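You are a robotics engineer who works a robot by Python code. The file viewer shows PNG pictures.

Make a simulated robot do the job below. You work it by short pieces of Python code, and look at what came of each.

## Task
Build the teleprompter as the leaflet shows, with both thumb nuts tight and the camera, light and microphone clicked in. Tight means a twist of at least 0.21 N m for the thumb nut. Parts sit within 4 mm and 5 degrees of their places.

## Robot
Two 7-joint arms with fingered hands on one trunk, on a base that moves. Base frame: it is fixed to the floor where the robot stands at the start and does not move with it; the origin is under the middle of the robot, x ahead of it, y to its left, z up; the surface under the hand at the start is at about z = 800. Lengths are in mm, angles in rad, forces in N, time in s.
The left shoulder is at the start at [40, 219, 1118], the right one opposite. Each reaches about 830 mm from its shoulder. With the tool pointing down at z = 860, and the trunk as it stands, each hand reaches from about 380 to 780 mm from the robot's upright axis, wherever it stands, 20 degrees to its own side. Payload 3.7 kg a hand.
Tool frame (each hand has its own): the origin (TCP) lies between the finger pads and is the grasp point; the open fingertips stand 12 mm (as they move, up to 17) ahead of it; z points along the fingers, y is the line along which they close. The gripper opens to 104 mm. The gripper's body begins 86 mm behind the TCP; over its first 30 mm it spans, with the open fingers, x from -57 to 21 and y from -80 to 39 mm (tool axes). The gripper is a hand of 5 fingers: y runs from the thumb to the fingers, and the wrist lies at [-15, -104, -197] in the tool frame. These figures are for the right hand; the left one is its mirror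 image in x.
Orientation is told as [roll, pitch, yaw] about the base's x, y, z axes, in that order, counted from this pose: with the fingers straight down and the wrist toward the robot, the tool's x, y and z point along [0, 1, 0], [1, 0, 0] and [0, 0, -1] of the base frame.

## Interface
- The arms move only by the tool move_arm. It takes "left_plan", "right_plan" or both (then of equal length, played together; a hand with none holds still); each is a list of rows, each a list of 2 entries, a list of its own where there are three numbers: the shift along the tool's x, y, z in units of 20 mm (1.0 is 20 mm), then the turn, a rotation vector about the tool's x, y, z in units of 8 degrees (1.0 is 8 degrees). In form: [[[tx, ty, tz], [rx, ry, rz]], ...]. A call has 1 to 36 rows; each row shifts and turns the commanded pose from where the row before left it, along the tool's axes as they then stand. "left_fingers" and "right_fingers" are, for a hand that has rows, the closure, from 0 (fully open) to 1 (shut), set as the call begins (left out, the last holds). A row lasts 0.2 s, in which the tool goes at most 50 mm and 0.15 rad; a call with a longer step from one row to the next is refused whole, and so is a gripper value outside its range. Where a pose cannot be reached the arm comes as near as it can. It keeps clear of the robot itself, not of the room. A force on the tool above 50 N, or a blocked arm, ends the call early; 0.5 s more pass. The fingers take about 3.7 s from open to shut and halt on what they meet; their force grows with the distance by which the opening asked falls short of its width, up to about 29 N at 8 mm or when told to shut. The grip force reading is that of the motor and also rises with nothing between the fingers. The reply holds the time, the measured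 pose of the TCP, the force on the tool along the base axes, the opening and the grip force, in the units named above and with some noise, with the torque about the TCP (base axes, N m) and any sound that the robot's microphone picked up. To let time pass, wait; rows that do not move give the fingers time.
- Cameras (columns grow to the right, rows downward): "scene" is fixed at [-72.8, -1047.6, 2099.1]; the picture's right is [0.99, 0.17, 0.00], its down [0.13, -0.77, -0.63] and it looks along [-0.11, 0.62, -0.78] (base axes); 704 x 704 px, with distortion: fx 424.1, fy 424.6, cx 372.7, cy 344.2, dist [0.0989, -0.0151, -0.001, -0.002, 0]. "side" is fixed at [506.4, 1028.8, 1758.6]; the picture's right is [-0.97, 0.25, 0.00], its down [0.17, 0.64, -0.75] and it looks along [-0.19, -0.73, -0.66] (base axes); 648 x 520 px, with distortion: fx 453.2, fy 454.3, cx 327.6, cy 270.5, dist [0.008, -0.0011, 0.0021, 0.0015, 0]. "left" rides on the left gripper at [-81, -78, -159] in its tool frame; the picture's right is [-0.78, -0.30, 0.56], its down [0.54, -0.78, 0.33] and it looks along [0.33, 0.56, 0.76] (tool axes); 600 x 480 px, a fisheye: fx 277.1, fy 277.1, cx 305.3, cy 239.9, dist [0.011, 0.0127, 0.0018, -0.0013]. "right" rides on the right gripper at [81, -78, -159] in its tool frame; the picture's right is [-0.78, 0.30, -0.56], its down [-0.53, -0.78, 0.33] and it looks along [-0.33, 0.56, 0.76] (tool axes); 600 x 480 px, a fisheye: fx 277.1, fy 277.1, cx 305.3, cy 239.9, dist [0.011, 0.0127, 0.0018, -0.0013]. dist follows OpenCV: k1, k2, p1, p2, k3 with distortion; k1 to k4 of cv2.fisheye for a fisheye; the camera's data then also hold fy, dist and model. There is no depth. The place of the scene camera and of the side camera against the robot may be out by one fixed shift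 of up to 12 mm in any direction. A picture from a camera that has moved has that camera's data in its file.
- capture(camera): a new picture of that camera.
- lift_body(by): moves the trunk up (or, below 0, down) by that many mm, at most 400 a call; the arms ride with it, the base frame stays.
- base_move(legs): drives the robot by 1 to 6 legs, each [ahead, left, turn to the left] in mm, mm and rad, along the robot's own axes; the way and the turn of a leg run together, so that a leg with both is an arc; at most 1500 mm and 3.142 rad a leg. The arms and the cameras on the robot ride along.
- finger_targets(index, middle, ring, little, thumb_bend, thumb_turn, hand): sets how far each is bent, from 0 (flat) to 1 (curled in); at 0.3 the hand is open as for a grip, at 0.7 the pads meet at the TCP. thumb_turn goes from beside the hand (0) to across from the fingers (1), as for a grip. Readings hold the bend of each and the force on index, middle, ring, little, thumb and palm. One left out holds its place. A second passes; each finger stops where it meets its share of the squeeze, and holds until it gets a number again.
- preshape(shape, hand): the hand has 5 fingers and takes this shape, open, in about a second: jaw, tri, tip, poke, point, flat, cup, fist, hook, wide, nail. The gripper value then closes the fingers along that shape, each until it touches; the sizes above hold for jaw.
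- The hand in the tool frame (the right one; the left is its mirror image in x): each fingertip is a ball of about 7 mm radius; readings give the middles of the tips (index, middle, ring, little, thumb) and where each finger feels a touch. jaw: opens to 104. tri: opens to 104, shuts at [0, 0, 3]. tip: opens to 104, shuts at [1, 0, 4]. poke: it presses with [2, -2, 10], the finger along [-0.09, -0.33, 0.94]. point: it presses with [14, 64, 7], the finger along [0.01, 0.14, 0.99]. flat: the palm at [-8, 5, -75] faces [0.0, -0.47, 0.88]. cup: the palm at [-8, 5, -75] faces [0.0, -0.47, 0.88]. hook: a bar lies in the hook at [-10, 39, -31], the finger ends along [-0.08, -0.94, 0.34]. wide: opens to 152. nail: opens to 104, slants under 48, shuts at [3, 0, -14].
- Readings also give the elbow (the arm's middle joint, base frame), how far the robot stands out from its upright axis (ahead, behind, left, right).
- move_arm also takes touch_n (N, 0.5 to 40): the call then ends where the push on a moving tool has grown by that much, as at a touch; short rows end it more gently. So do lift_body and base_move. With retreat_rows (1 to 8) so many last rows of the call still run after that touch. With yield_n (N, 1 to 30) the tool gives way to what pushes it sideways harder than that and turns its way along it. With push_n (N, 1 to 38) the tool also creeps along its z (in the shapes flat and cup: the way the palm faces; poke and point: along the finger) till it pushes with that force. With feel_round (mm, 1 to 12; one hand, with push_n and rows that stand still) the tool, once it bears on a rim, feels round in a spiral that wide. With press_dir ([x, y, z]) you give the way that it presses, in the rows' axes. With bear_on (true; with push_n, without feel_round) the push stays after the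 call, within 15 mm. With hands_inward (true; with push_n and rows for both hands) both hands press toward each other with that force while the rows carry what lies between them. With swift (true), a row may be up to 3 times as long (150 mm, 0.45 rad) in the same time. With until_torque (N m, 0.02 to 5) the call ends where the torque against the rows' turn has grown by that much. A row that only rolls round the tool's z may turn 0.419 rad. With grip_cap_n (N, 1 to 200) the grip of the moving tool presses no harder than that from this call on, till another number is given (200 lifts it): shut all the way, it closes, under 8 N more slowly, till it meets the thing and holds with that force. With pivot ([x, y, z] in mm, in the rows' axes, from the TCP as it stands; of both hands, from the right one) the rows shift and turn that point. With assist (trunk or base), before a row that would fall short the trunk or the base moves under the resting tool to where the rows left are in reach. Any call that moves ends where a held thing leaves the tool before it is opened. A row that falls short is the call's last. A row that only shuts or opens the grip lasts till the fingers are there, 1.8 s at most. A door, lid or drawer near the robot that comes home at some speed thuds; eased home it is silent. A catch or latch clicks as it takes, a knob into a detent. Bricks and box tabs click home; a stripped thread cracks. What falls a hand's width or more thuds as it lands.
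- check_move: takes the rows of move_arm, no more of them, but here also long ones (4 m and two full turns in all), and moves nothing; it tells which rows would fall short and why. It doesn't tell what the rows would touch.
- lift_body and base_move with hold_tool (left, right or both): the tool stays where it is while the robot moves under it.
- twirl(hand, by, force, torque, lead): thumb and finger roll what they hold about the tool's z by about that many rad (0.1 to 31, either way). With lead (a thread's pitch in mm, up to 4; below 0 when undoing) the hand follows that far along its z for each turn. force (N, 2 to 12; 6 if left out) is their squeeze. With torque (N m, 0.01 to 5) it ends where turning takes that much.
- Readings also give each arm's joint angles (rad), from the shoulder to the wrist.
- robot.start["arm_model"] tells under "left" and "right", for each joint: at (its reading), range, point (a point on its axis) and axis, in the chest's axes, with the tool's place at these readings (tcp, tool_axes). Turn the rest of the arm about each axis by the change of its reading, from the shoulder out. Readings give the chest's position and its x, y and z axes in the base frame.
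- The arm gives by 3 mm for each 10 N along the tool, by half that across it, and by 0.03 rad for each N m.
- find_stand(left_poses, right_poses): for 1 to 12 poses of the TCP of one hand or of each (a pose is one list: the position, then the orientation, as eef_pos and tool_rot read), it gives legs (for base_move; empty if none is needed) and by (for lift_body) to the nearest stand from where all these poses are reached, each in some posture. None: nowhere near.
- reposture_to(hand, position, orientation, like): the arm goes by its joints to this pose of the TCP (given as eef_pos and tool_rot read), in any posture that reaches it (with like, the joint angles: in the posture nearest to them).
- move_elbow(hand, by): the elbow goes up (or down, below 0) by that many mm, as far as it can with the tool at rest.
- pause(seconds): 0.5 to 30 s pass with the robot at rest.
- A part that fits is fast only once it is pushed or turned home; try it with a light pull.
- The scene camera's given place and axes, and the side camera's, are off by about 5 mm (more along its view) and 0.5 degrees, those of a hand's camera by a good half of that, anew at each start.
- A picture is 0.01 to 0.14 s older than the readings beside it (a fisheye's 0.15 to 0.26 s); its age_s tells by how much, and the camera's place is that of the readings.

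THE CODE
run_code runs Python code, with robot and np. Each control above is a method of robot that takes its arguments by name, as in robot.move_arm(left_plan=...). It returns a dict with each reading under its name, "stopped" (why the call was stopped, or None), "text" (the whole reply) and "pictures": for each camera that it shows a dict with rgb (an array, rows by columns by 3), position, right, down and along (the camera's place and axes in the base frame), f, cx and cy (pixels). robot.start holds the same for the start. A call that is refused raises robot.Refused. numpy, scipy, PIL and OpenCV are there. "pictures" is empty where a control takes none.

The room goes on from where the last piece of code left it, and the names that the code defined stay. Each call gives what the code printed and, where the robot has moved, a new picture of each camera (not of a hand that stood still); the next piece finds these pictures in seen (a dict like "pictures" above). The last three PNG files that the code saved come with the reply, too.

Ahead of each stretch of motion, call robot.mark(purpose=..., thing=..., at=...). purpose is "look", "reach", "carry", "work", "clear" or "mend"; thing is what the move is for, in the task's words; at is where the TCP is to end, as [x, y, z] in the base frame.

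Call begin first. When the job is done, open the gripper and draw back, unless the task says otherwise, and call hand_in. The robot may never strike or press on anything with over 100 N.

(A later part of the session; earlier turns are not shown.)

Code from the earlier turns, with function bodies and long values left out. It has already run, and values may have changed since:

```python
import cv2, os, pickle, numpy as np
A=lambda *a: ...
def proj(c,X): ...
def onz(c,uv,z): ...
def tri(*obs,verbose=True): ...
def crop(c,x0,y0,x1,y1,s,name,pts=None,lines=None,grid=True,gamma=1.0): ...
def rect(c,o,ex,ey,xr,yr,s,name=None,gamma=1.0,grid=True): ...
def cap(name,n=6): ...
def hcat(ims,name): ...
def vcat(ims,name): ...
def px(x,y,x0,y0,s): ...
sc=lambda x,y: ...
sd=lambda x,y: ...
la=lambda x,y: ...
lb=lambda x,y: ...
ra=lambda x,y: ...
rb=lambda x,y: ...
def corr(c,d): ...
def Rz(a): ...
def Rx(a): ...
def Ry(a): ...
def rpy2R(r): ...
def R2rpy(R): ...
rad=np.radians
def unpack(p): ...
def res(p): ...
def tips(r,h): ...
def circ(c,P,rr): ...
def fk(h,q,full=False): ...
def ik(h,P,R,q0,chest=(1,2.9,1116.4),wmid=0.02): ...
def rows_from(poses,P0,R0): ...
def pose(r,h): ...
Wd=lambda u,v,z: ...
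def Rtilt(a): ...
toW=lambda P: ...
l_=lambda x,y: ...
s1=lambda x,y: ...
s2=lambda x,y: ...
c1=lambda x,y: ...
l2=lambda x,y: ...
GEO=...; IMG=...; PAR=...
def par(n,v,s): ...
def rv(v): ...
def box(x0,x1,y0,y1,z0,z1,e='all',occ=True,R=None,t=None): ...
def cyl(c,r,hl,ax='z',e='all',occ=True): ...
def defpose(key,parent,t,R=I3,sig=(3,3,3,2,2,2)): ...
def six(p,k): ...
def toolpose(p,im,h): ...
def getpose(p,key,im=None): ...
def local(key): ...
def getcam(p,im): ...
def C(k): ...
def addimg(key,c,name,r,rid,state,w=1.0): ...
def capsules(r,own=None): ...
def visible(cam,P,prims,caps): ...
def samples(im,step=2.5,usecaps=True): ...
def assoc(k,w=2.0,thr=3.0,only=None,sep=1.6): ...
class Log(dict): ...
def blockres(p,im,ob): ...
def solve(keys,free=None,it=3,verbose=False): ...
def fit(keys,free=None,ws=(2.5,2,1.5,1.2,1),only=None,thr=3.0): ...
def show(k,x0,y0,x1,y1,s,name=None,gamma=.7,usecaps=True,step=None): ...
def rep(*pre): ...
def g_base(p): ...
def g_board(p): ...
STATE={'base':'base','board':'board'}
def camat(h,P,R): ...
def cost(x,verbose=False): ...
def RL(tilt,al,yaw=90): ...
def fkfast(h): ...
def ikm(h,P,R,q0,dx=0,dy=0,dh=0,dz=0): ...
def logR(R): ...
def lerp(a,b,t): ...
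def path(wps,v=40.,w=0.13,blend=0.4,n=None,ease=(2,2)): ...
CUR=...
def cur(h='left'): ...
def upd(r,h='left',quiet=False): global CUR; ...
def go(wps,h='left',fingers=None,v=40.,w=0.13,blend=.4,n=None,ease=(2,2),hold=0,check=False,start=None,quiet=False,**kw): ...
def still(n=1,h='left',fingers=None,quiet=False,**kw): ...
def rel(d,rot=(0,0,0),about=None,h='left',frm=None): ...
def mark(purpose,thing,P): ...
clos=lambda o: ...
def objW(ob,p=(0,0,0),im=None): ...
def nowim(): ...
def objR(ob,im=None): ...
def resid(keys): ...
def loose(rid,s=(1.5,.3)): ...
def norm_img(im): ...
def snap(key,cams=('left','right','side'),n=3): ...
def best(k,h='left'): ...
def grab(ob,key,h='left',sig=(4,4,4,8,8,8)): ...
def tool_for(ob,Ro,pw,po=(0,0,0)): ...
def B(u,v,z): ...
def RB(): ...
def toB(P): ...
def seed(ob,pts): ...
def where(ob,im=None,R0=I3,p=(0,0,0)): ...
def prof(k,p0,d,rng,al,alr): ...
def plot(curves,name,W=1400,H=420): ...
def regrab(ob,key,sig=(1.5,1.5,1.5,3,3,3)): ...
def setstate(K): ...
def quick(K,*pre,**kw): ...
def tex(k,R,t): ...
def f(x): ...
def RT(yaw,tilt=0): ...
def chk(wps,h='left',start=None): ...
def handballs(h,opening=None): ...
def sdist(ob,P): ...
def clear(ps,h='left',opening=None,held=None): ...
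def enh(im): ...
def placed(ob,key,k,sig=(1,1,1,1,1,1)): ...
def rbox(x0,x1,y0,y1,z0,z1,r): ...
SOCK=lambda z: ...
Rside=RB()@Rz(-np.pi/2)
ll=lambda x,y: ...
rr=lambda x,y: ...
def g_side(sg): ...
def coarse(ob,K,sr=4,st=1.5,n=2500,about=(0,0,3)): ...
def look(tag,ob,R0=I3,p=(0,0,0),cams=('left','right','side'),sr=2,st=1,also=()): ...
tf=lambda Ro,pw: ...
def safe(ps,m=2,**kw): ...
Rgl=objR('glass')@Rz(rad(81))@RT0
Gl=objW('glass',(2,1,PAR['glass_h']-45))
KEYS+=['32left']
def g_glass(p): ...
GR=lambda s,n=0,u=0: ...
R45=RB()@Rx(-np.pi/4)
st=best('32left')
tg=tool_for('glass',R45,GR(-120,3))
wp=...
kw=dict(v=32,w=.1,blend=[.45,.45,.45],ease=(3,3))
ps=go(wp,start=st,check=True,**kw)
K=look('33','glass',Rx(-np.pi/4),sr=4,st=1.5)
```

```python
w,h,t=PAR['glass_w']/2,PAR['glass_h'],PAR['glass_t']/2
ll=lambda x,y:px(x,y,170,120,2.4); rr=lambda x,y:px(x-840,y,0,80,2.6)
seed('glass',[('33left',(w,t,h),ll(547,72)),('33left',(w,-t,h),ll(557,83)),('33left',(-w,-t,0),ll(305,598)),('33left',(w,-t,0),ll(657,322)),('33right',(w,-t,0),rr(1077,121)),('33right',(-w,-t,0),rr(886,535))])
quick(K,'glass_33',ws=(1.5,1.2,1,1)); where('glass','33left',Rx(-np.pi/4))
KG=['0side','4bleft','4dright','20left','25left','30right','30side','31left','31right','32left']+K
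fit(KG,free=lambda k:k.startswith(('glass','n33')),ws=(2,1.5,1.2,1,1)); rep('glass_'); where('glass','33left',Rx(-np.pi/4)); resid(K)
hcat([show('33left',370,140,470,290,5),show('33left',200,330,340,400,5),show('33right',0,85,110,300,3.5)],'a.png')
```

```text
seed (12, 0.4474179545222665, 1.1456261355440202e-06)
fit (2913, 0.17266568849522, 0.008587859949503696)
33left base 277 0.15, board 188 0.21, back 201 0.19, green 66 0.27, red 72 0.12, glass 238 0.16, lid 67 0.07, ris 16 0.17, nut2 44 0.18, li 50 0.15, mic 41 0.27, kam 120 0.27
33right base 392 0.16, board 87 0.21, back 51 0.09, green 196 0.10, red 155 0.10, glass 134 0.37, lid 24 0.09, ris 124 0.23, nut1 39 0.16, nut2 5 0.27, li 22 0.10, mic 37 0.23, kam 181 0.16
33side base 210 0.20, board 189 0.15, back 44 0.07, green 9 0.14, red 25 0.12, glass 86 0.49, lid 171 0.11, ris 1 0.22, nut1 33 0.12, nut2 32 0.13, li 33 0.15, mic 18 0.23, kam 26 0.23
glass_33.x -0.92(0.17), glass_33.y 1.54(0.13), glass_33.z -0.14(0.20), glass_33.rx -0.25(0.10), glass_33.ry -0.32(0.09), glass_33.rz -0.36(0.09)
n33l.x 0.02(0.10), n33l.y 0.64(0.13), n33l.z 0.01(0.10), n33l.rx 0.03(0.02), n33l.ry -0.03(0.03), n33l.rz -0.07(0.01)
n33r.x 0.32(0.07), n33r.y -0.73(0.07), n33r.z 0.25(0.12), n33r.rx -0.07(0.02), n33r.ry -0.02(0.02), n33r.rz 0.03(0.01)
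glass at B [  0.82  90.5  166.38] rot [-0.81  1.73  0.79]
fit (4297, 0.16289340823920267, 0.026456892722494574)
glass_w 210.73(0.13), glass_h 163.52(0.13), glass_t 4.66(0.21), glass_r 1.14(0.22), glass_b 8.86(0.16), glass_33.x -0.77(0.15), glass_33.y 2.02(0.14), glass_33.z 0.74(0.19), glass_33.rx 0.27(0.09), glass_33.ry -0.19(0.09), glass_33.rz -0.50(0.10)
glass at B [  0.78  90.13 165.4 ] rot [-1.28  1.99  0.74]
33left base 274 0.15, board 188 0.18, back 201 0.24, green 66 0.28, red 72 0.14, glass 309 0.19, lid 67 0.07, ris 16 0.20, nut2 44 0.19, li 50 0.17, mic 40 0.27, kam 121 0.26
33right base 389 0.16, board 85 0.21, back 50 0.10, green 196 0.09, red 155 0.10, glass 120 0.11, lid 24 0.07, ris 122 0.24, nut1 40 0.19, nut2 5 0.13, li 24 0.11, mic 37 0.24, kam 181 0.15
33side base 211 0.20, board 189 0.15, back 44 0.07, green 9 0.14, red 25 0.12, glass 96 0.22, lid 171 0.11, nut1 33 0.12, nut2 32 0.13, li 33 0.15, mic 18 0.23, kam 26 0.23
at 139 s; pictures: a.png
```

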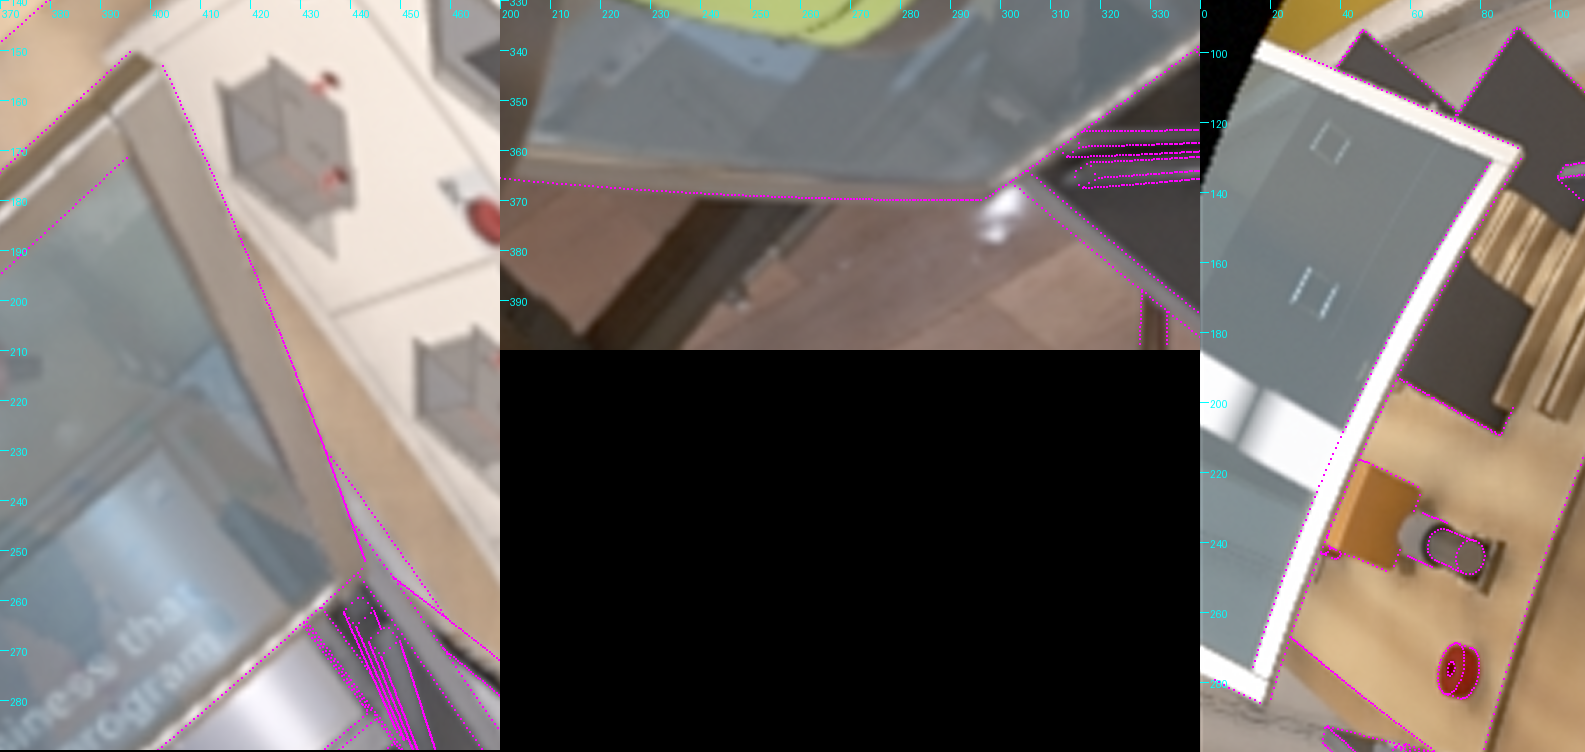

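```python
def gl(s,u=0,n=0,a=0): return tool_for('glass',R45@Ry(rad(a)),GR(s,n,u))
t_=gl(-109.5,-2,0,3); Rl_,tl_=local(STATE['glass']); print([toB(t_[0]+t_[1]@(Rl_@A(x,0,0)+tl_)).round(1) for x in(105,-105)])
wp=[gl(-110,-2,0,3),gl(-98,-2,0,3),gl(-96.5,2,0,3),gl(-90,2,0,.5),gl(-86,0,0,0)]
go(wp,start=best('33left'),v=3.5,w=.02,blend=.3,touch_n=3.5,ease=(1,1),hold=3)
if CUR['stopped']: upd(robot.pause(seconds=.5))
regrab('red','red3',(.7,.7,.2,.3,3,.5)); regrab('green','green3',(.7,.7,.2,.3,3,.5))
def toG(P):
    b=toB(P); return A(b[0],-(b[1]-8.9+b[2]-75)*.7071,(-(b[1]-8.9)+b[2]-75)*.7071-2)
def corners(k): print('glass corners (u,s,n):',[toG(objW('glass',(x*PAR['glass_w']/2,0,z),IMG[k])).round(1) for z in(0,PAR['glass_h']) for x in(1,-1)])
K=look('34','glass',Rx(-np.pi/4),sr=1,st=.5,also=('red3','green3')); corners('34left'); where('red',None,Rz(-np.pi/2)); where('green',None,Rz(-np.pi/2))
hcat([show('34left',370,140,480,300,4.5),show('34left',240,330,350,400,4.5),show('34right',0,95,150,320,3.3)],'a.png')
```

```text
[array([102.9,  81. , 150. ]), array([-106.9,   88.8,  157.7])]
left t 142.8 W [   3.9  152.3 1032.2] rot [-0.204, 0.74, 1.4] F [ 0.1  0.1 -1.4] T [ 0.03 -0.   -0.03] open 0.0 grip 28.5 ff [17.9, 5.0, 3.5, 0.0, 25.5, 0.0] 
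   q [1.716, 0.942, -1.637, 1.998, 1.593, -1.414, 2.588] chest [2.0, 0.9, 1211.8] stop None
    ['left_mean force: [-0.04, -0.28, -1.34]', 'left_touch: [[-6.8, 2.9, 3.9], [10.2, 0.2, 1.3], [26.6, -2.8, 0.1], -, [-0.5, -3.7, 3.0]]', 'right_mean force: [0.06, 0.17, -0.16]', "left joints allow a turn about the tool's z of: [1.745, -1.396]"]
fit (2351, 0.1673317355763904, 0.09427289598069602)
coarse [-0.5 -0.6  0.   0.   0.4  1.1] 193 229
fit (2994, 0.16031280950753407, 0.13633616842043167)
34left base 304 0.15, board 175 0.17, back 195 0.38, green 73 0.14, red 81 0.14, glass 300 0.18, lid 61 0.06, ris 23 0.12, nut2 45 0.11, li 54 0.17, mic 26 0.19, kam 154 0.31
34right base 387 0.17, board 58 0.22, back 29 0.05, green 188 0.12, red 160 0.12, glass 158 0.09, lid 24 0.11, ris 123 0.25, nut1 40 0.19, mic 25 0.22, kam 182 0.15
34side base 202 0.22, board 191 0.14, back 44 0.08, green 9 0.08, red 24 0.11, glass 96 0.29, lid 170 0.11, ris 1 0.04, nut1 33 0.11, nut2 32 0.12, li 33 0.17, mic 19 0.23, kam 28 0.24
glass_34.x 0.21(0.15), glass_34.y 1.02(0.14), glass_34.z 0.50(0.16), glass_34.rx -0.34(0.08), glass_34.ry -0.08(0.08), glass_34.rz 0.10(0.08)
red3.x 0.05(0.29), red3.y 0.09(0.46), red3.z -0.05(0.17), red3.rx -0.01(0.14), red3.ry -0.03(0.14), red3.rz -0.04(0.09)
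green3.x 0.03(0.37), green3.y 0.39(0.41), green3.z -0.28(0.16), green3.rx 0.01(0.14), green3.ry 0.19(0.16), green3.rz -0.01(0.09)
n34l.x -0.01(0.09), n34l.y 0.41(0.11), n34l.z -0.14(0.10), n34l.rx 0.04(0.02), n34l.ry -0.08(0.03), n34l.rz -0.03(0.01)
n34r.x 0.28(0.08), n34r.y -0.14(0.08), n34r.z 1.08(0.15), n34r.rx -0.06(0.02), n34r.ry -0.01(0.02), n34r.rz 0.03(0.02)
glass at B [ -0.8   68.19 136.49] rot [ 0.15 -0.49 -1.32]
glass corners (u,s,n): [array([104.5, -84.3,   1.9]), array([-106.1,  -86.5,   -2.8]), array([ 106.2, -247.8,    2.4]), array([-104.5, -250. ,   -2.4])]
red at B [-109.05    9.28   -0.04] rot [0.15 0.12 0.12]
green at B [109.08   8.87  -0.35] rot [ 0.08 -0.04 -0.06]
at 143 s; pictures: scene, left, side, a.png
```

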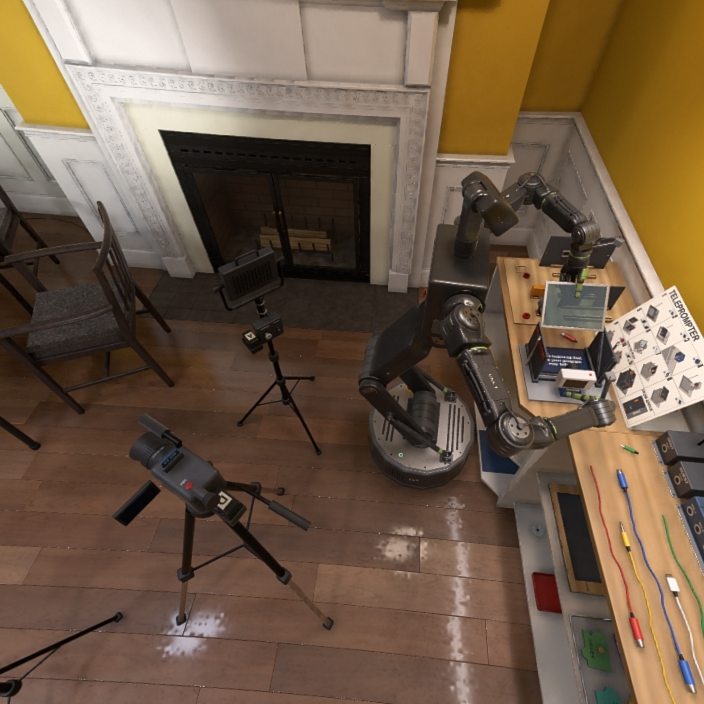

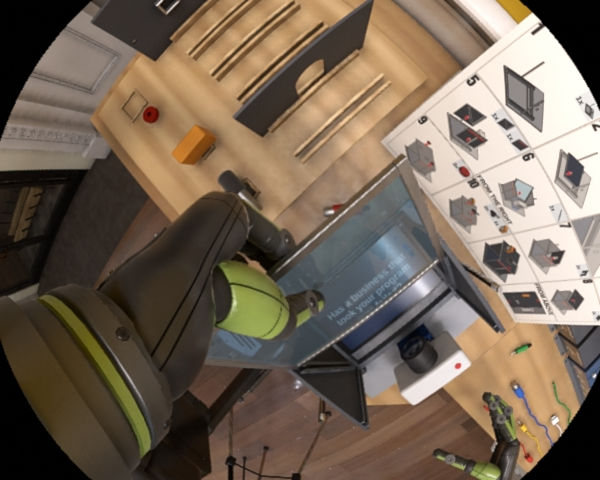

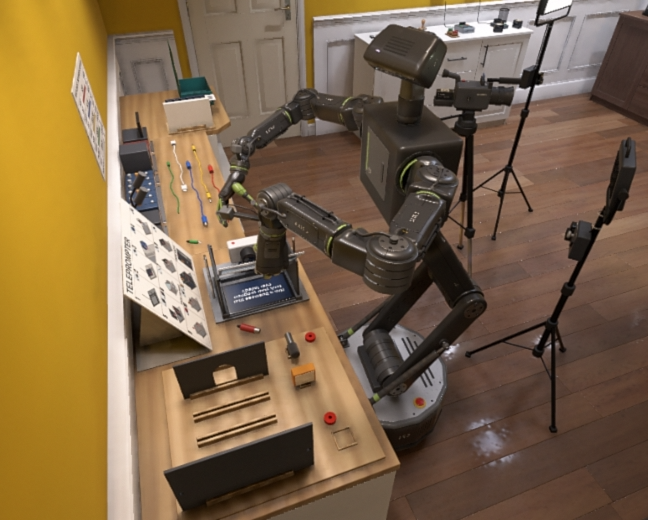

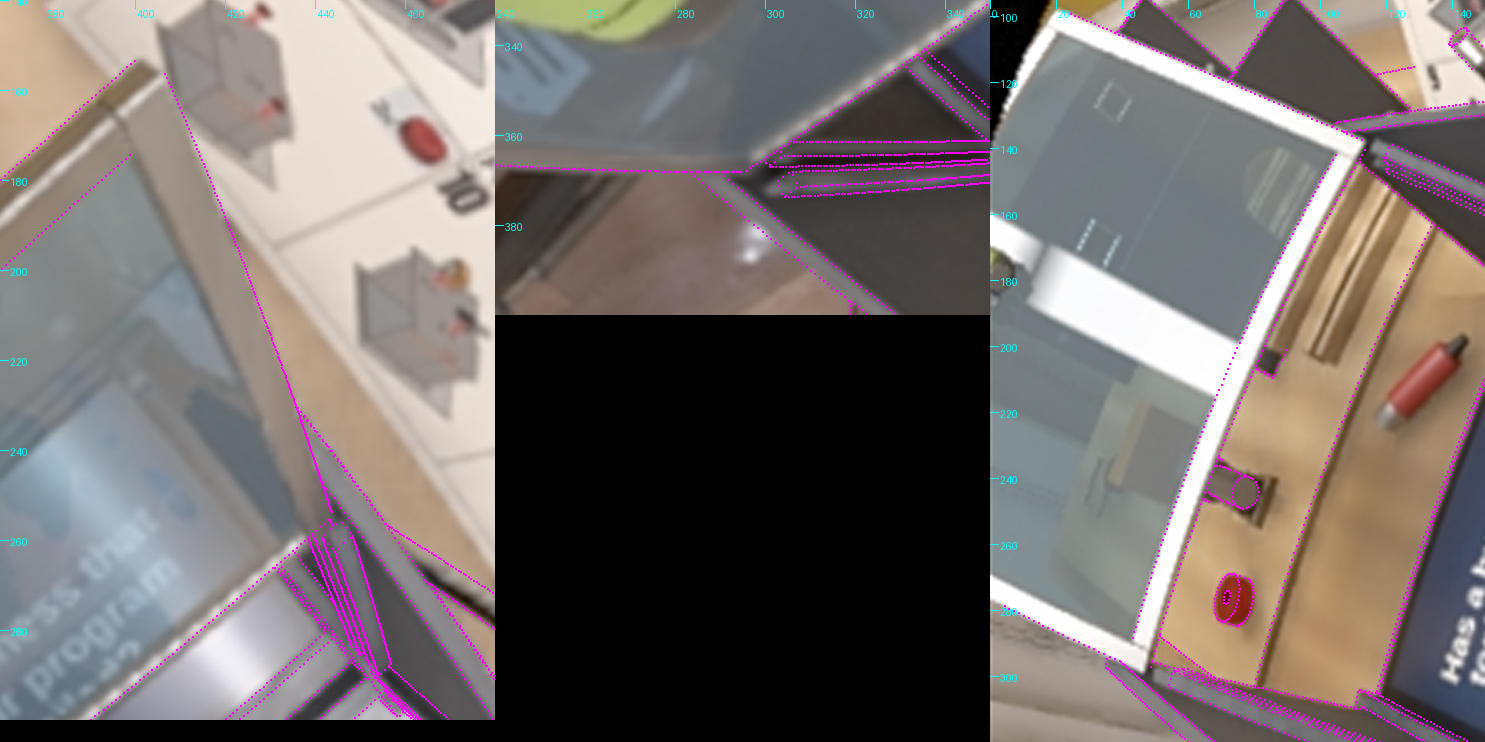

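```python
wp=[gl(-83.5),gl(-70)]
r=go(wp,start=best('34left'),v=2.5,w=.012,blend=.3,touch_n=4,ease=(0,0))
if not r['stopped']:
    mark('work','glass',gl(69)[0])
    r=go([gl(73)],start=wp[-1],v=5,touch_n=5,ease=(0,3))
upd(robot.pause(seconds=.5))
K=look('35','glass',Rx(-np.pi/4),sr=1,st=.5); corners('35left')
hcat([show('35left',170,120,520,440,2.4),show('35right',20,100,260,380,2.8)],'a.png')
```

```text
left t 144.9 W [   3.5  141.6 1020.6] rot [-0.191, 0.74, 1.433] F [-0.5  0.  -0.9] T [ 0.02  0.01 -0.03] open 0.0 grip 29.5 ff [18.0, 5.0, 4.0, 0.1, 26.2, 0.0] 
   q [1.693, 0.906, -1.644, 1.993, 1.573, -1.401, 2.646] chest [2.0, 0.9, 1211.8] stop None
    ['left_touch: [[-6.9, 2.4, 4.9], [10.0, -1.1, 2.1], [26.9, -3.8, -0.1], -, [0.5, -3.9, 2.4]]', "left joints allow a turn about the tool's z of: [6.283, -1.396]"]
left t 151.3 W [  4.5  47.3 928.2] rot [-0.194, 0.748, 1.433] F [ 0.9  0.  -1.8] T [ 0.06 -0.03  0.08] open 0.0 grip 29.2 ff [20.1, 4.4, 3.1, 0.1, 26.8, 0.0] 
   q [1.543, 0.611, -1.761, 1.873, 1.377, -1.232, 2.857] chest [2.5, -2.1, 1208.8] stop stopped in row 30 (left hand): the force on the tool changed by as much as was asked; the commanded pose now lies on the row's line, as far along as the tool got
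    ['left_touch: [[-6.1, 2.0, 2.8], [10.2, -0.6, 3.8], [27.0, -3.3, 0.1], -, [1.0, -4.3, 2.1]]', "left joints allow a turn about the tool's z of: [6.283, -1.396]", "stopped in row 30 (left hand): the force on the tool changed by as much as was asked; the commanded pose now lies on the row's line, as far along as the tool got"]
left t 151.8 W [  4.6  47.4 928.1] rot [-0.192, 0.748, 1.433] F [ 0.7 -0.4 -0.9] T [-0.03  0.    0.08] open 0.0 grip 29.2 ff [20.0, 4.4, 3.2, 0.1, 26.8, 0.0] 
   q [1.543, 0.611, -1.761, 1.873, 1.377, -1.232, 2.857] chest [2.6, -2.1, 1208.8] stop None
    ['left_mean force: [0.63, 0.02, -1.5]', 'left_touch: [[-5.0, 2.4, 3.9], [10.1, -0.9, 2.6], [26.9, -3.5, 0.2], -, [1.1, -3.3, 2.0]]', 'right_mean force: [0.16, 0.07, 0.1]']
fit (1987, 0.1814625120363197, 0.06039119714359216)
coarse [ 0.3  0.   0.2 -0.6 -0.6 -0.4] 140 148
fit (2316, 0.18119621460548913, 0.06863519305898347)
35left base 422 0.23, board 187 0.10, back 61 0.06, green 2 0.44, red 33 1.01, glass 162 0.17, lid 1 0.15, ris 31 0.14, nut1 64 0.13, nut2 40 0.11, li 57 0.09, mic 81 0.18, kam 197 0.35
35right base 272 0.17, board 39 0.10, back 19 0.07, green 85 0.84, red 33 0.70, glass 76 0.13, lid 62 0.11, ris 128 0.19, kam 185 0.14
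35side base 177 0.24, board 190 0.14, back 45 0.08, red 19 0.71, glass 79 0.34, lid 168 0.10, ris 1 0.75, nut1 33 0.13, nut2 32 0.12, li 34 0.13, mic 20 0.28, kam 23 0.23
glass_35.x 0.73(0.24), glass_35.y 0.35(0.28), glass_35.z 0.01(0.15), glass_35.rx -0.23(0.14), glass_35.ry 0.07(0.10), glass_35.rz -0.13(0.15)
n35l.x -0.54(0.05), n35l.y -0.04(0.06), n35l.z 0.12(0.07), n35l.rx 0.00(0.02), n35l.ry 0.01(0.03), n35l.rz -0.03(0.01)
n35r.x -0.10(0.08), n35r.y -0.07(0.08), n35r.z -0.04(0.14), n35r.rx 0.01(0.02), n35r.ry 0.01(0.03), n35r.rz 0.01(0.02)
glass at B [  2.32 -35.94  32.29] rot [ 0.59 -0.12  0.99]
glass corners (u,s,n): [array([107.7,  60.5,  -1.6]), array([-103. ,   63.4,    0.6]), array([ 105.4, -103. ,    0.1]), array([-105.3, -100.1,    2.3])]
at 152 s; pictures: scene, left, side, a.png
```

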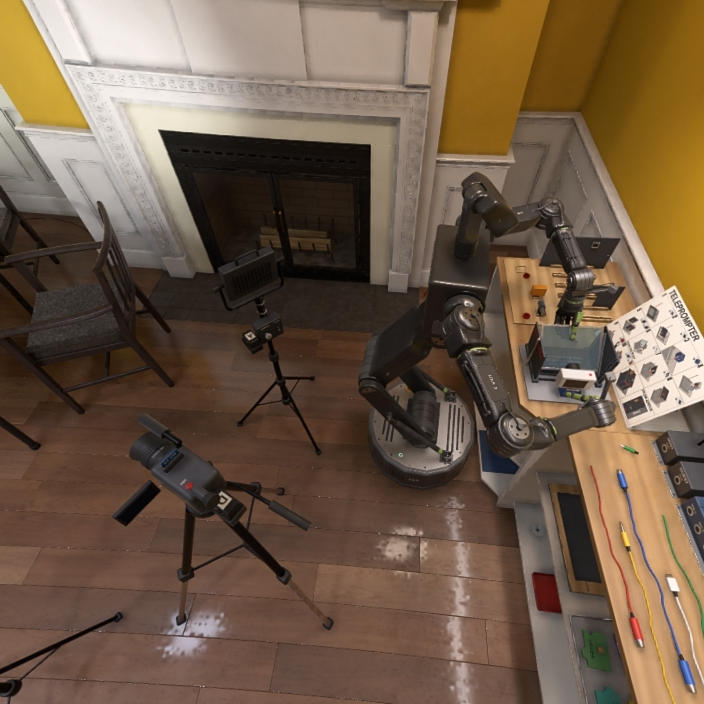

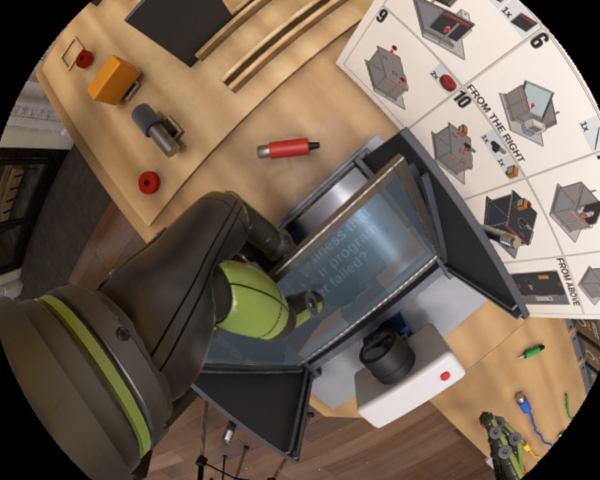

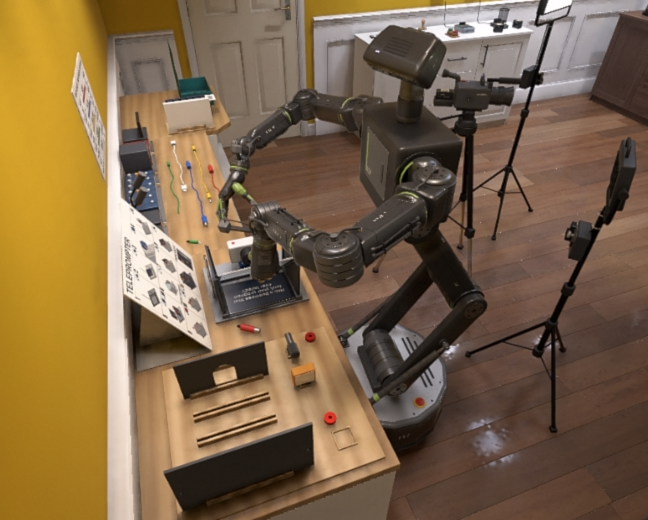

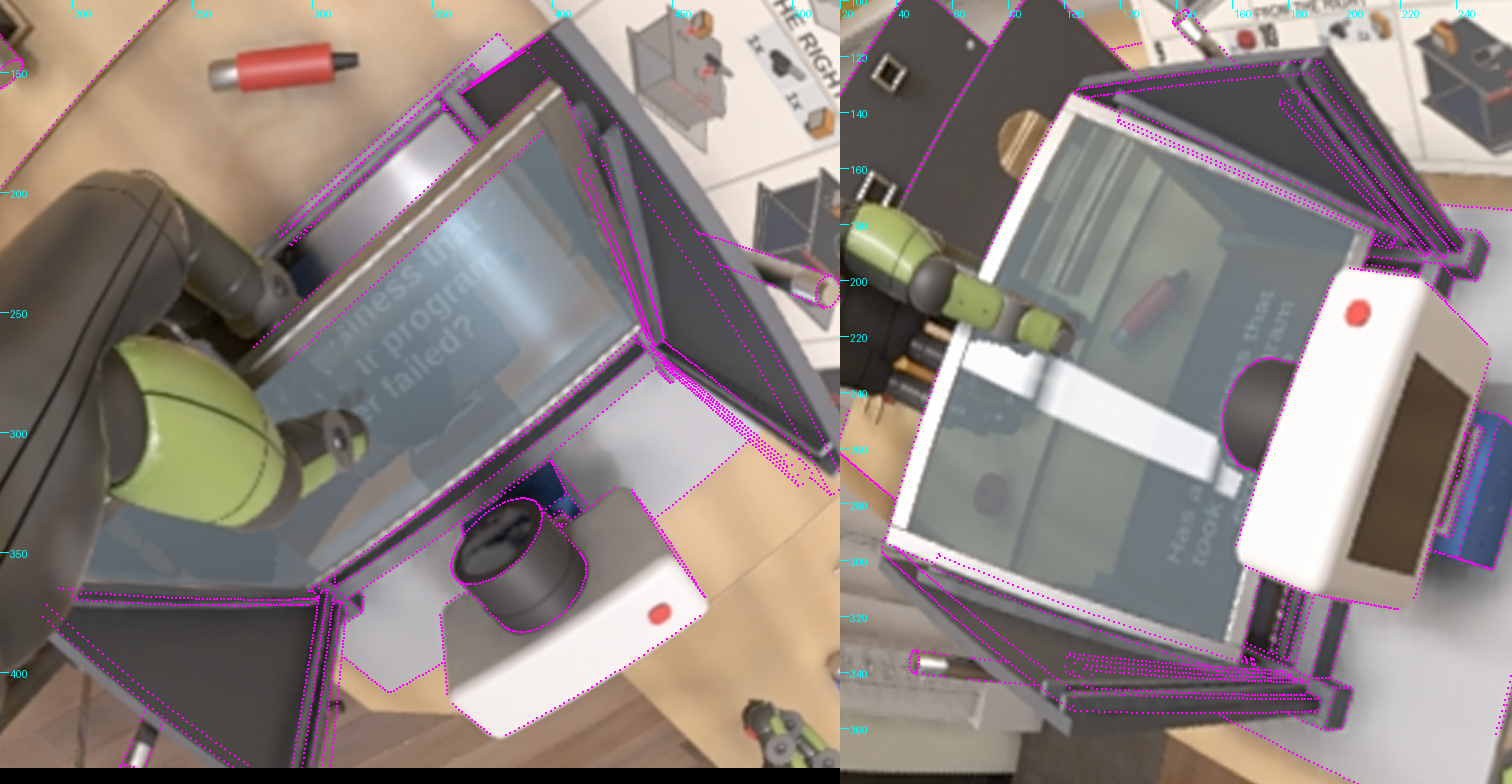

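```python
import inspect
K=snap('36',('left','right','side','scene'))
show('36left',0,0,600,480,2,'a.png'); show('36right',0,0,600,480,2,'b.png')
print(px('36side',B(0,0,70)) if 0 else proj(C('36side'),A([B(0,0,70)])))
```

```text
[[253.039 270.055]]
at 152 s; pictures: a.png, b.png
```

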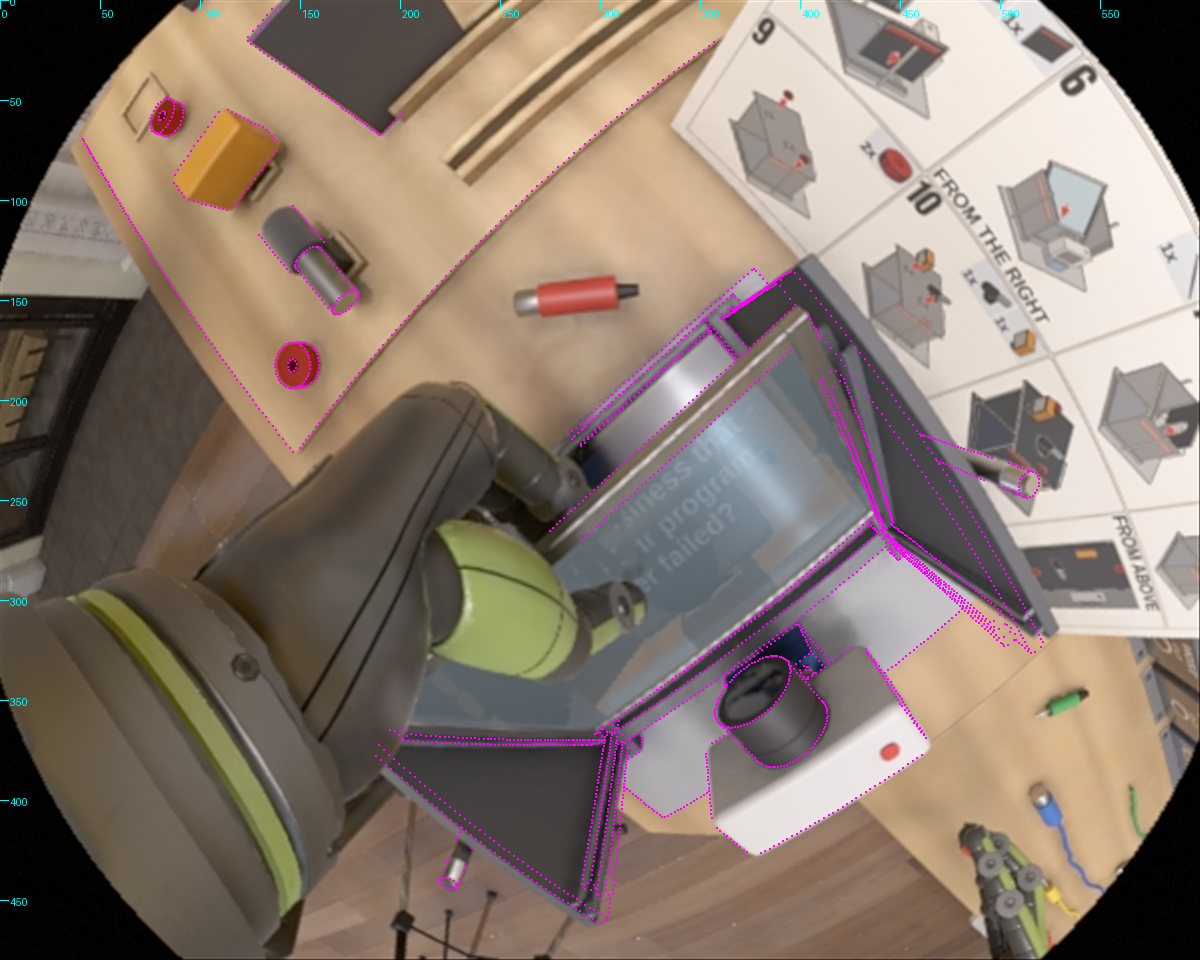

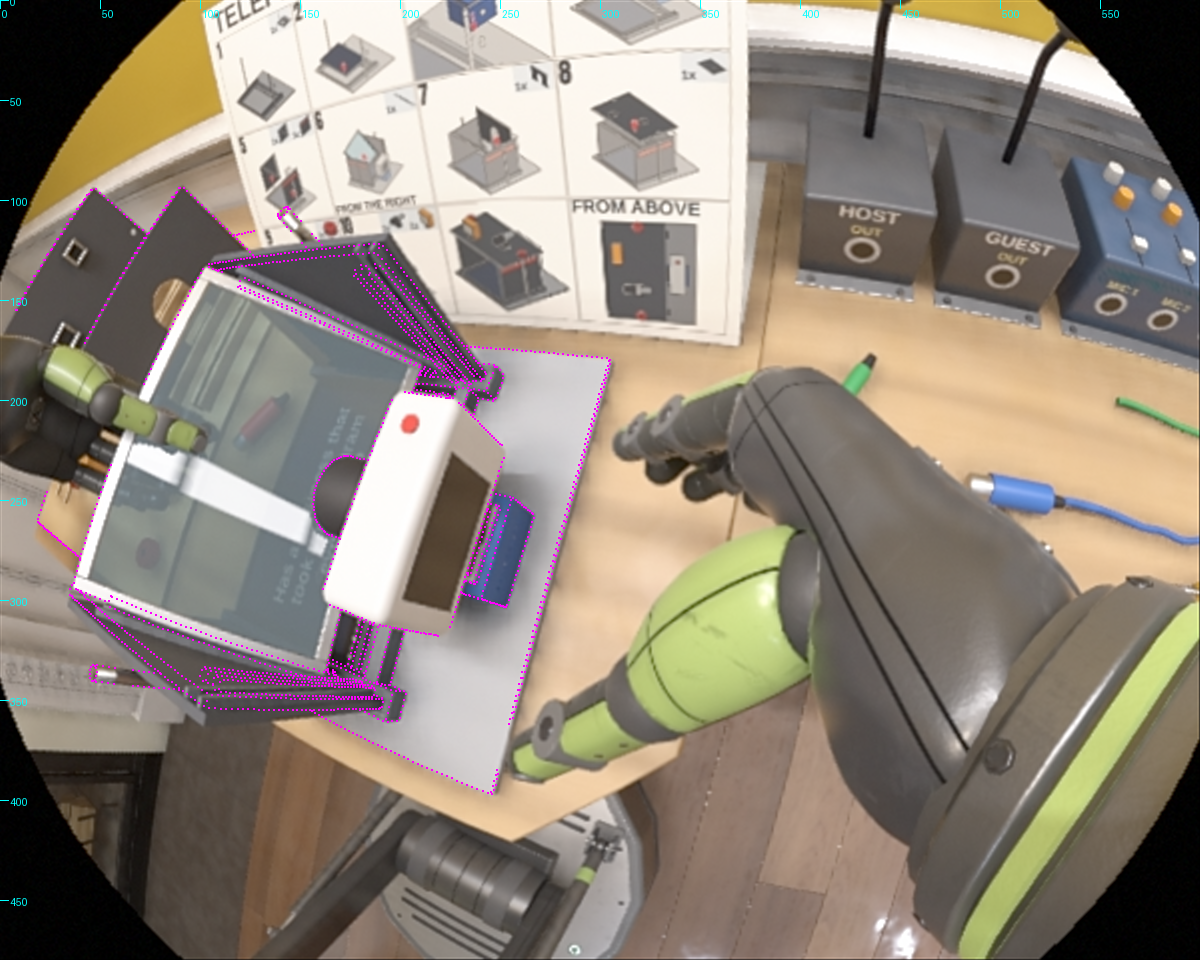

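```python
crop(C('36left'),340,110,540,330,5,'a.png',gamma=0.55)
crop(C('36right'),80,90,260,220,6,'b.png',gamma=0.55)
crop(C('36right'),20,260,220,380,6,'c.png',gamma=0.55)
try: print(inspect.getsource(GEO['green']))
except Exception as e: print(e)
print({k:round(v,2) for k,v in PAR.items() if not '.' in k})
```

```text
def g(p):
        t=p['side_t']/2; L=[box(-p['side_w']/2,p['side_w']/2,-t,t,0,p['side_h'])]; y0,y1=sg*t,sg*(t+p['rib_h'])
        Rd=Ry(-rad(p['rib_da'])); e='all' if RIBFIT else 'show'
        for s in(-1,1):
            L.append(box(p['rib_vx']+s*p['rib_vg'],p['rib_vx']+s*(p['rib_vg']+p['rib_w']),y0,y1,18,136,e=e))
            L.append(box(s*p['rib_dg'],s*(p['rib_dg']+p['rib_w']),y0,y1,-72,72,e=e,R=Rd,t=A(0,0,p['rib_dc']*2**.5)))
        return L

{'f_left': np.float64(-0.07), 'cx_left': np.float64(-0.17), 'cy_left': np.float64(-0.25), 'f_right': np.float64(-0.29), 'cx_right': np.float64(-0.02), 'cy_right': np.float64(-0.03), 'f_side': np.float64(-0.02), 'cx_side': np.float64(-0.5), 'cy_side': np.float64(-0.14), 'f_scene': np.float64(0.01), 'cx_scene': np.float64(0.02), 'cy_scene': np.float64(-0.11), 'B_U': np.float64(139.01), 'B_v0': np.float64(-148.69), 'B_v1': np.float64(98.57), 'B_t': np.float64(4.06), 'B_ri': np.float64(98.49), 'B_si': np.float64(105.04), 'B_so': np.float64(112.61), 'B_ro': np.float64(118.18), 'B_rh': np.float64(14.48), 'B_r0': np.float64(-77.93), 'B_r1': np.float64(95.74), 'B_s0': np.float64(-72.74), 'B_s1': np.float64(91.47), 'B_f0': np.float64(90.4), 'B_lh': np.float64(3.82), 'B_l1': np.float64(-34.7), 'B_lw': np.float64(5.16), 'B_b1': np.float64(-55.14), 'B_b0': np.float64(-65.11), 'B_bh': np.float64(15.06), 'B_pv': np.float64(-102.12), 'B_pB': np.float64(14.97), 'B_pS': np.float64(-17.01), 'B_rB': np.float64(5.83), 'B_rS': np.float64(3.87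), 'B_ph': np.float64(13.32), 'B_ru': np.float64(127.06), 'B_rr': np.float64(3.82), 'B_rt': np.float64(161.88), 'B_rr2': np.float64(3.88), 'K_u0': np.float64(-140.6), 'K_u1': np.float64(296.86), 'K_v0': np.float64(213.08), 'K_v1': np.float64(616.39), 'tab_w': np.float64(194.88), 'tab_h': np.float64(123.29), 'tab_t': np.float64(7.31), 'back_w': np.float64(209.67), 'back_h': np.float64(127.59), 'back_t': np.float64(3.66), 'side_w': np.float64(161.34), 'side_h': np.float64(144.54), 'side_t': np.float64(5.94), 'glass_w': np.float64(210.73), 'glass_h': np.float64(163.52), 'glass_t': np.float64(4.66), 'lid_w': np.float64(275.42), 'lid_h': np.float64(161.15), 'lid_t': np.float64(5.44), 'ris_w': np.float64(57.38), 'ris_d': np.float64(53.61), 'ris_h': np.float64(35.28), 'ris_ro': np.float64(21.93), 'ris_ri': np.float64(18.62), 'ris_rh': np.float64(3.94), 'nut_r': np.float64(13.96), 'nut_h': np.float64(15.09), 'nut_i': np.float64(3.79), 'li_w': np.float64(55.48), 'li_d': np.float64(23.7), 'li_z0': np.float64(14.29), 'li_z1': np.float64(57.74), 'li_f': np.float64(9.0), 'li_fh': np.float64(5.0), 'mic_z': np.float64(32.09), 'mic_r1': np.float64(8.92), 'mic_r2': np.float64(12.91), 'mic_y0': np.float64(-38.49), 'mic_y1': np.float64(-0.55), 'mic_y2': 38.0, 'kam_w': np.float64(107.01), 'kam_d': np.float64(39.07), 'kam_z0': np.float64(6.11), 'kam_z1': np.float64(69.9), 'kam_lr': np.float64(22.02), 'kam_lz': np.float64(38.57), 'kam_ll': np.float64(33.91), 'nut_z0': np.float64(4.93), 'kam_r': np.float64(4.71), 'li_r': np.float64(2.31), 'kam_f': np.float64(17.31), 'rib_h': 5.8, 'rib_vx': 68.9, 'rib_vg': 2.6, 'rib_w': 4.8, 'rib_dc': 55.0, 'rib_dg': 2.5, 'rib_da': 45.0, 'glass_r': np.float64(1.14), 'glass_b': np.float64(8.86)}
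at 152 s; pictures: a.png, b.png, c.png
```

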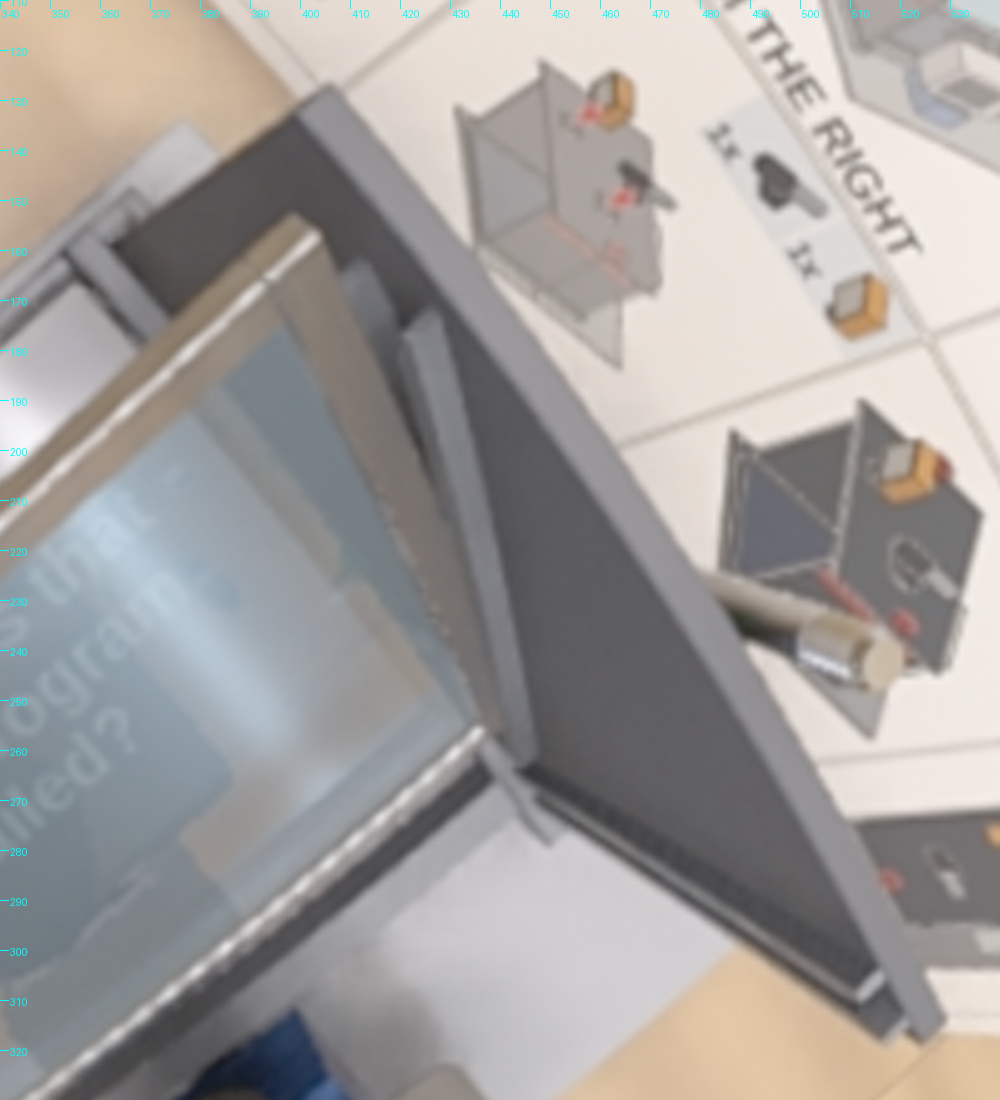

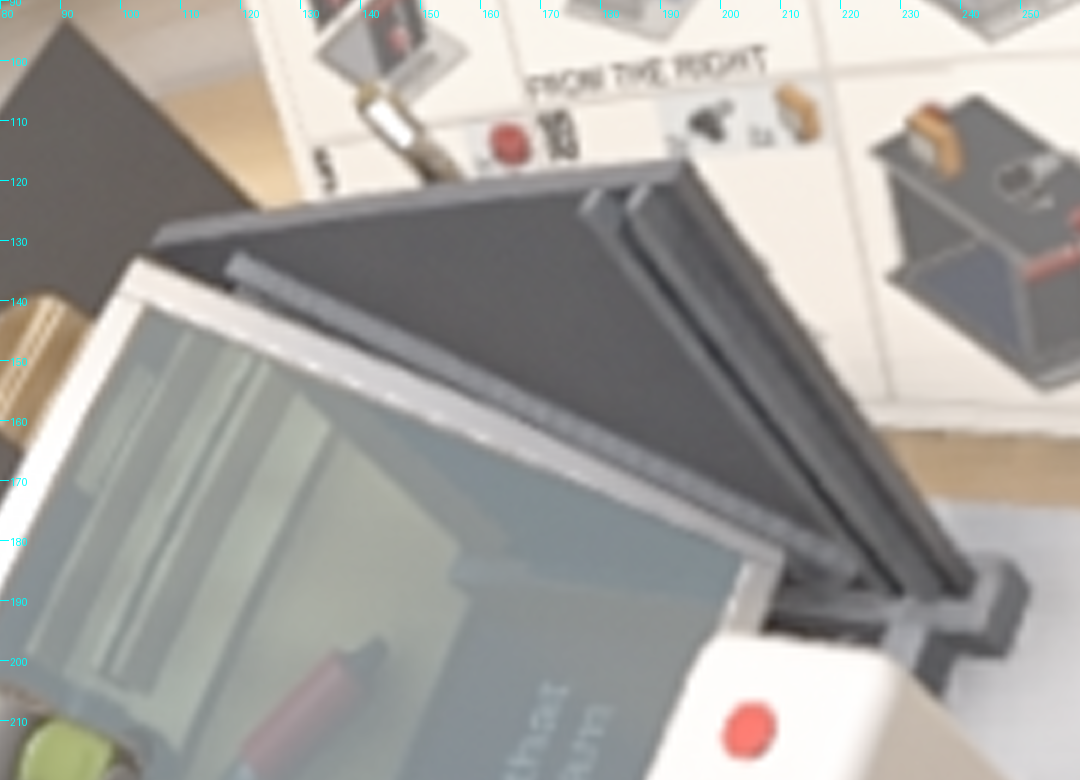

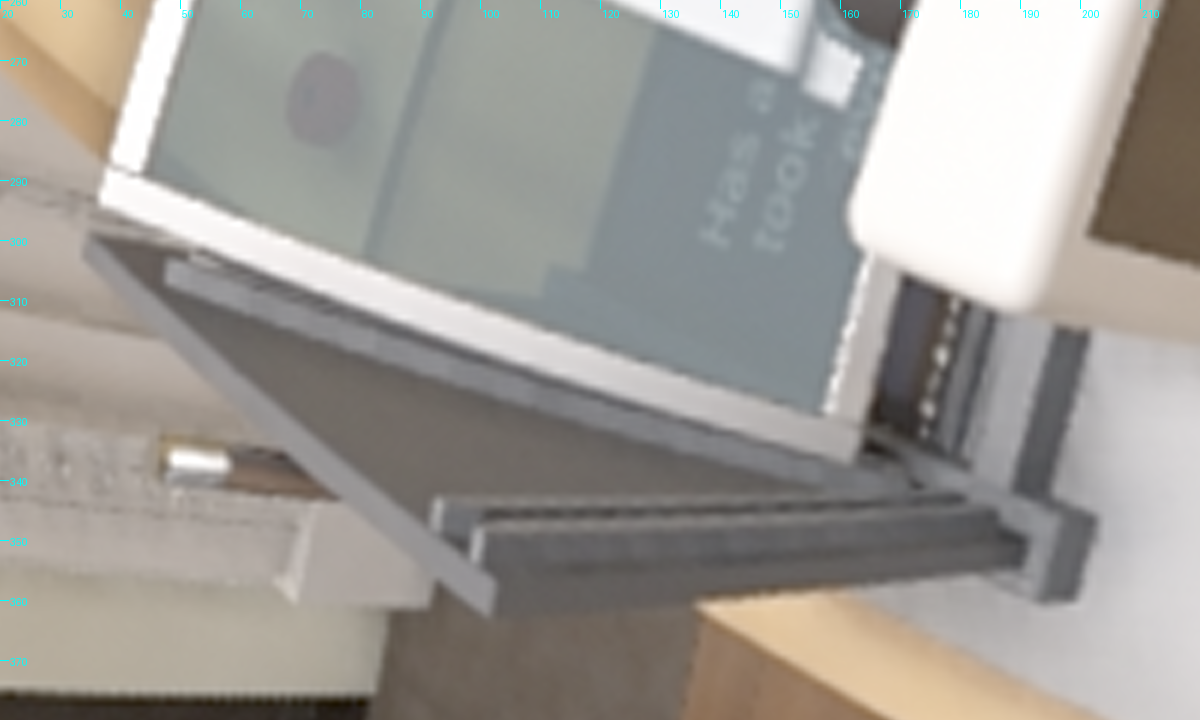

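```python
K=['36left','36right','36side']
def loc(ob,Pw): 
    R,t=getpose(PAR,STATE[ob],nowim()); return R.T@(Pw-t)
for ob in('green','red'):
    print(ob,[ (x,y,toB(objW(ob,(x*80.7,y*3,144.5))).round(1)) for x in(-1,1) for y in(-1,1)])
regrab('green','green4',(1.5,1.5,1.5,6,6,6)); regrab('red','red4',(1.5,1.5,1.5,6,6,6)); regrab('glass','glass_36'); setstate(K)
w,h=PAR['side_w']/2,PAR['side_h']
seed('green',[('36left',(-w,3,h),(406,126.5)),('36left',(-w,-3,h),(399.5,132.5)),('36left',(w,3,h),(528.5,313.5)),('36left',(w,-3,h),(524.5,319)),('36right',(w,3,h),(194.5,116)),('36right',(-w,-3,h),(105,131))])
seed('red',[('36right',(-w,3,h),(35,298)),('36right',(-w,-3,h),(34,303)),('36right',(w,3,h),(102.5,356.5)),('36right',(w,-3,h),(102,362.5))])
quick(K,'green4','red4','glass_36',ws=(2.5,2,1.5,1,1))
for ob in('green','red'):
    where(ob,'36left',Rside); print([toB(objW(ob,(x*w,0,z))).round(1) for z in(0,h) for x in(-1,1)])
corners('36left')
show('36left',340,110,540,330,5,'a.png',gamma=0.55)
show('36right',80,90,260,220,6,'b.png',gamma=0.55)
show('36right',20,260,220,380,6,'c.png',gamma=0.55)
```

```text
green [(-1, -1, array([106.1,  89.4, 144.3])), (-1, 1, array([112.1,  89.4, 144.3])), (1, -1, array([105.9, -72. , 144. ])), (1, 1, array([111.9, -72. , 144. ]))]
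red [(-1, -1, array([-111.9,   89.6,  144.7])), (-1, 1, array([-105.9,   89.6,  144.7])), (1, -1, array([-111.6,  -71.8,  144.2])), (1, 1, array([-105.6,  -71.8,  144.2]))]
seed (12, 0.2568964380434644, 3.0968443848427074e-06)
seed (8, 0.22049115443647754, 3.5954156495824802e-06)
fit (2830, 0.15350533240814485, 0.05698562349676732)
36left base 418 0.21, board 187 0.10, back 61 0.06, green 143 0.09, red 96 0.22, glass 228 0.16, lid 1 0.14, ris 32 0.20, nut1 64 0.14, nut2 41 0.13, li 57 0.09, mic 81 0.18, kam 196 0.38
36right base 270 0.17, board 39 0.10, back 19 0.07, green 167 0.12, red 161 0.10, glass 74 0.19, lid 62 0.13, ris 128 0.19, kam 185 0.15
36side base 142 0.24, board 190 0.14, back 45 0.08, green 15 0.25, red 24 0.28, glass 81 0.27, lid 169 0.11, ris 1 0.79, nut1 33 0.12, nut2 32 0.12, li 34 0.15, mic 20 0.29, kam 23 0.23
green4.x -0.25(0.51), green4.y 0.01(0.43), green4.z -0.17(0.22), green4.rx -0.07(0.17), green4.ry 3.27(0.22), green4.rz 0.07(0.10)
red4.x 0.40(0.43), red4.y -0.28(0.37), red4.z -0.18(0.17), red4.rx -0.03(0.14), red4.ry -3.40(0.19), red4.rz -0.17(0.12)
glass_36.x 0.00(0.23), glass_36.y -0.12(0.26), glass_36.z -0.02(0.15), glass_36.rx -0.03(0.12), glass_36.ry -0.01(0.09), glass_36.rz -0.12(0.11)
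n36l.x -0.57(0.05), n36l.y -0.03(0.06), n36l.z 0.18(0.07), n36l.rx -0.00(0.02), n36l.ry 0.01(0.03), n36l.rz -0.03(0.01)
n36r.x -0.06(0.08), n36r.y -0.09(0.08), n36r.z -0.01(0.13), n36r.rx 0.01(0.02), n36r.ry 0.02(0.03), n36r.rz 0.01(0.02)
green at B [108.84   8.88  -0.52] rot [-0.16  3.23 -5.59]
[array([108.8,  89.5,  -0.5]), array([108.8, -71.8,  -0.5]), array([117. ,  89.5, 143.8]), array([117. , -71.8, 143.8])]
red at B [-108.65    9.     -0.23] rot [ 0.28 -3.27 -5.65]
[array([-108.6,   89.7,   -0.1]), array([-108.7,  -71.7,   -0.4]), array([-116.9,   89.4,  144.2]), array([-117. ,  -72. ,  143.9])]
glass corners (u,s,n): [array([107.6,  60.4,  -1.7]), array([-103.1,   63.3,    1. ]), array([ 105.4, -103.1,    0.1]), array([-105.3, -100.2,    2.8])]
at 152 s; pictures: a.png, b.png, c.png
```

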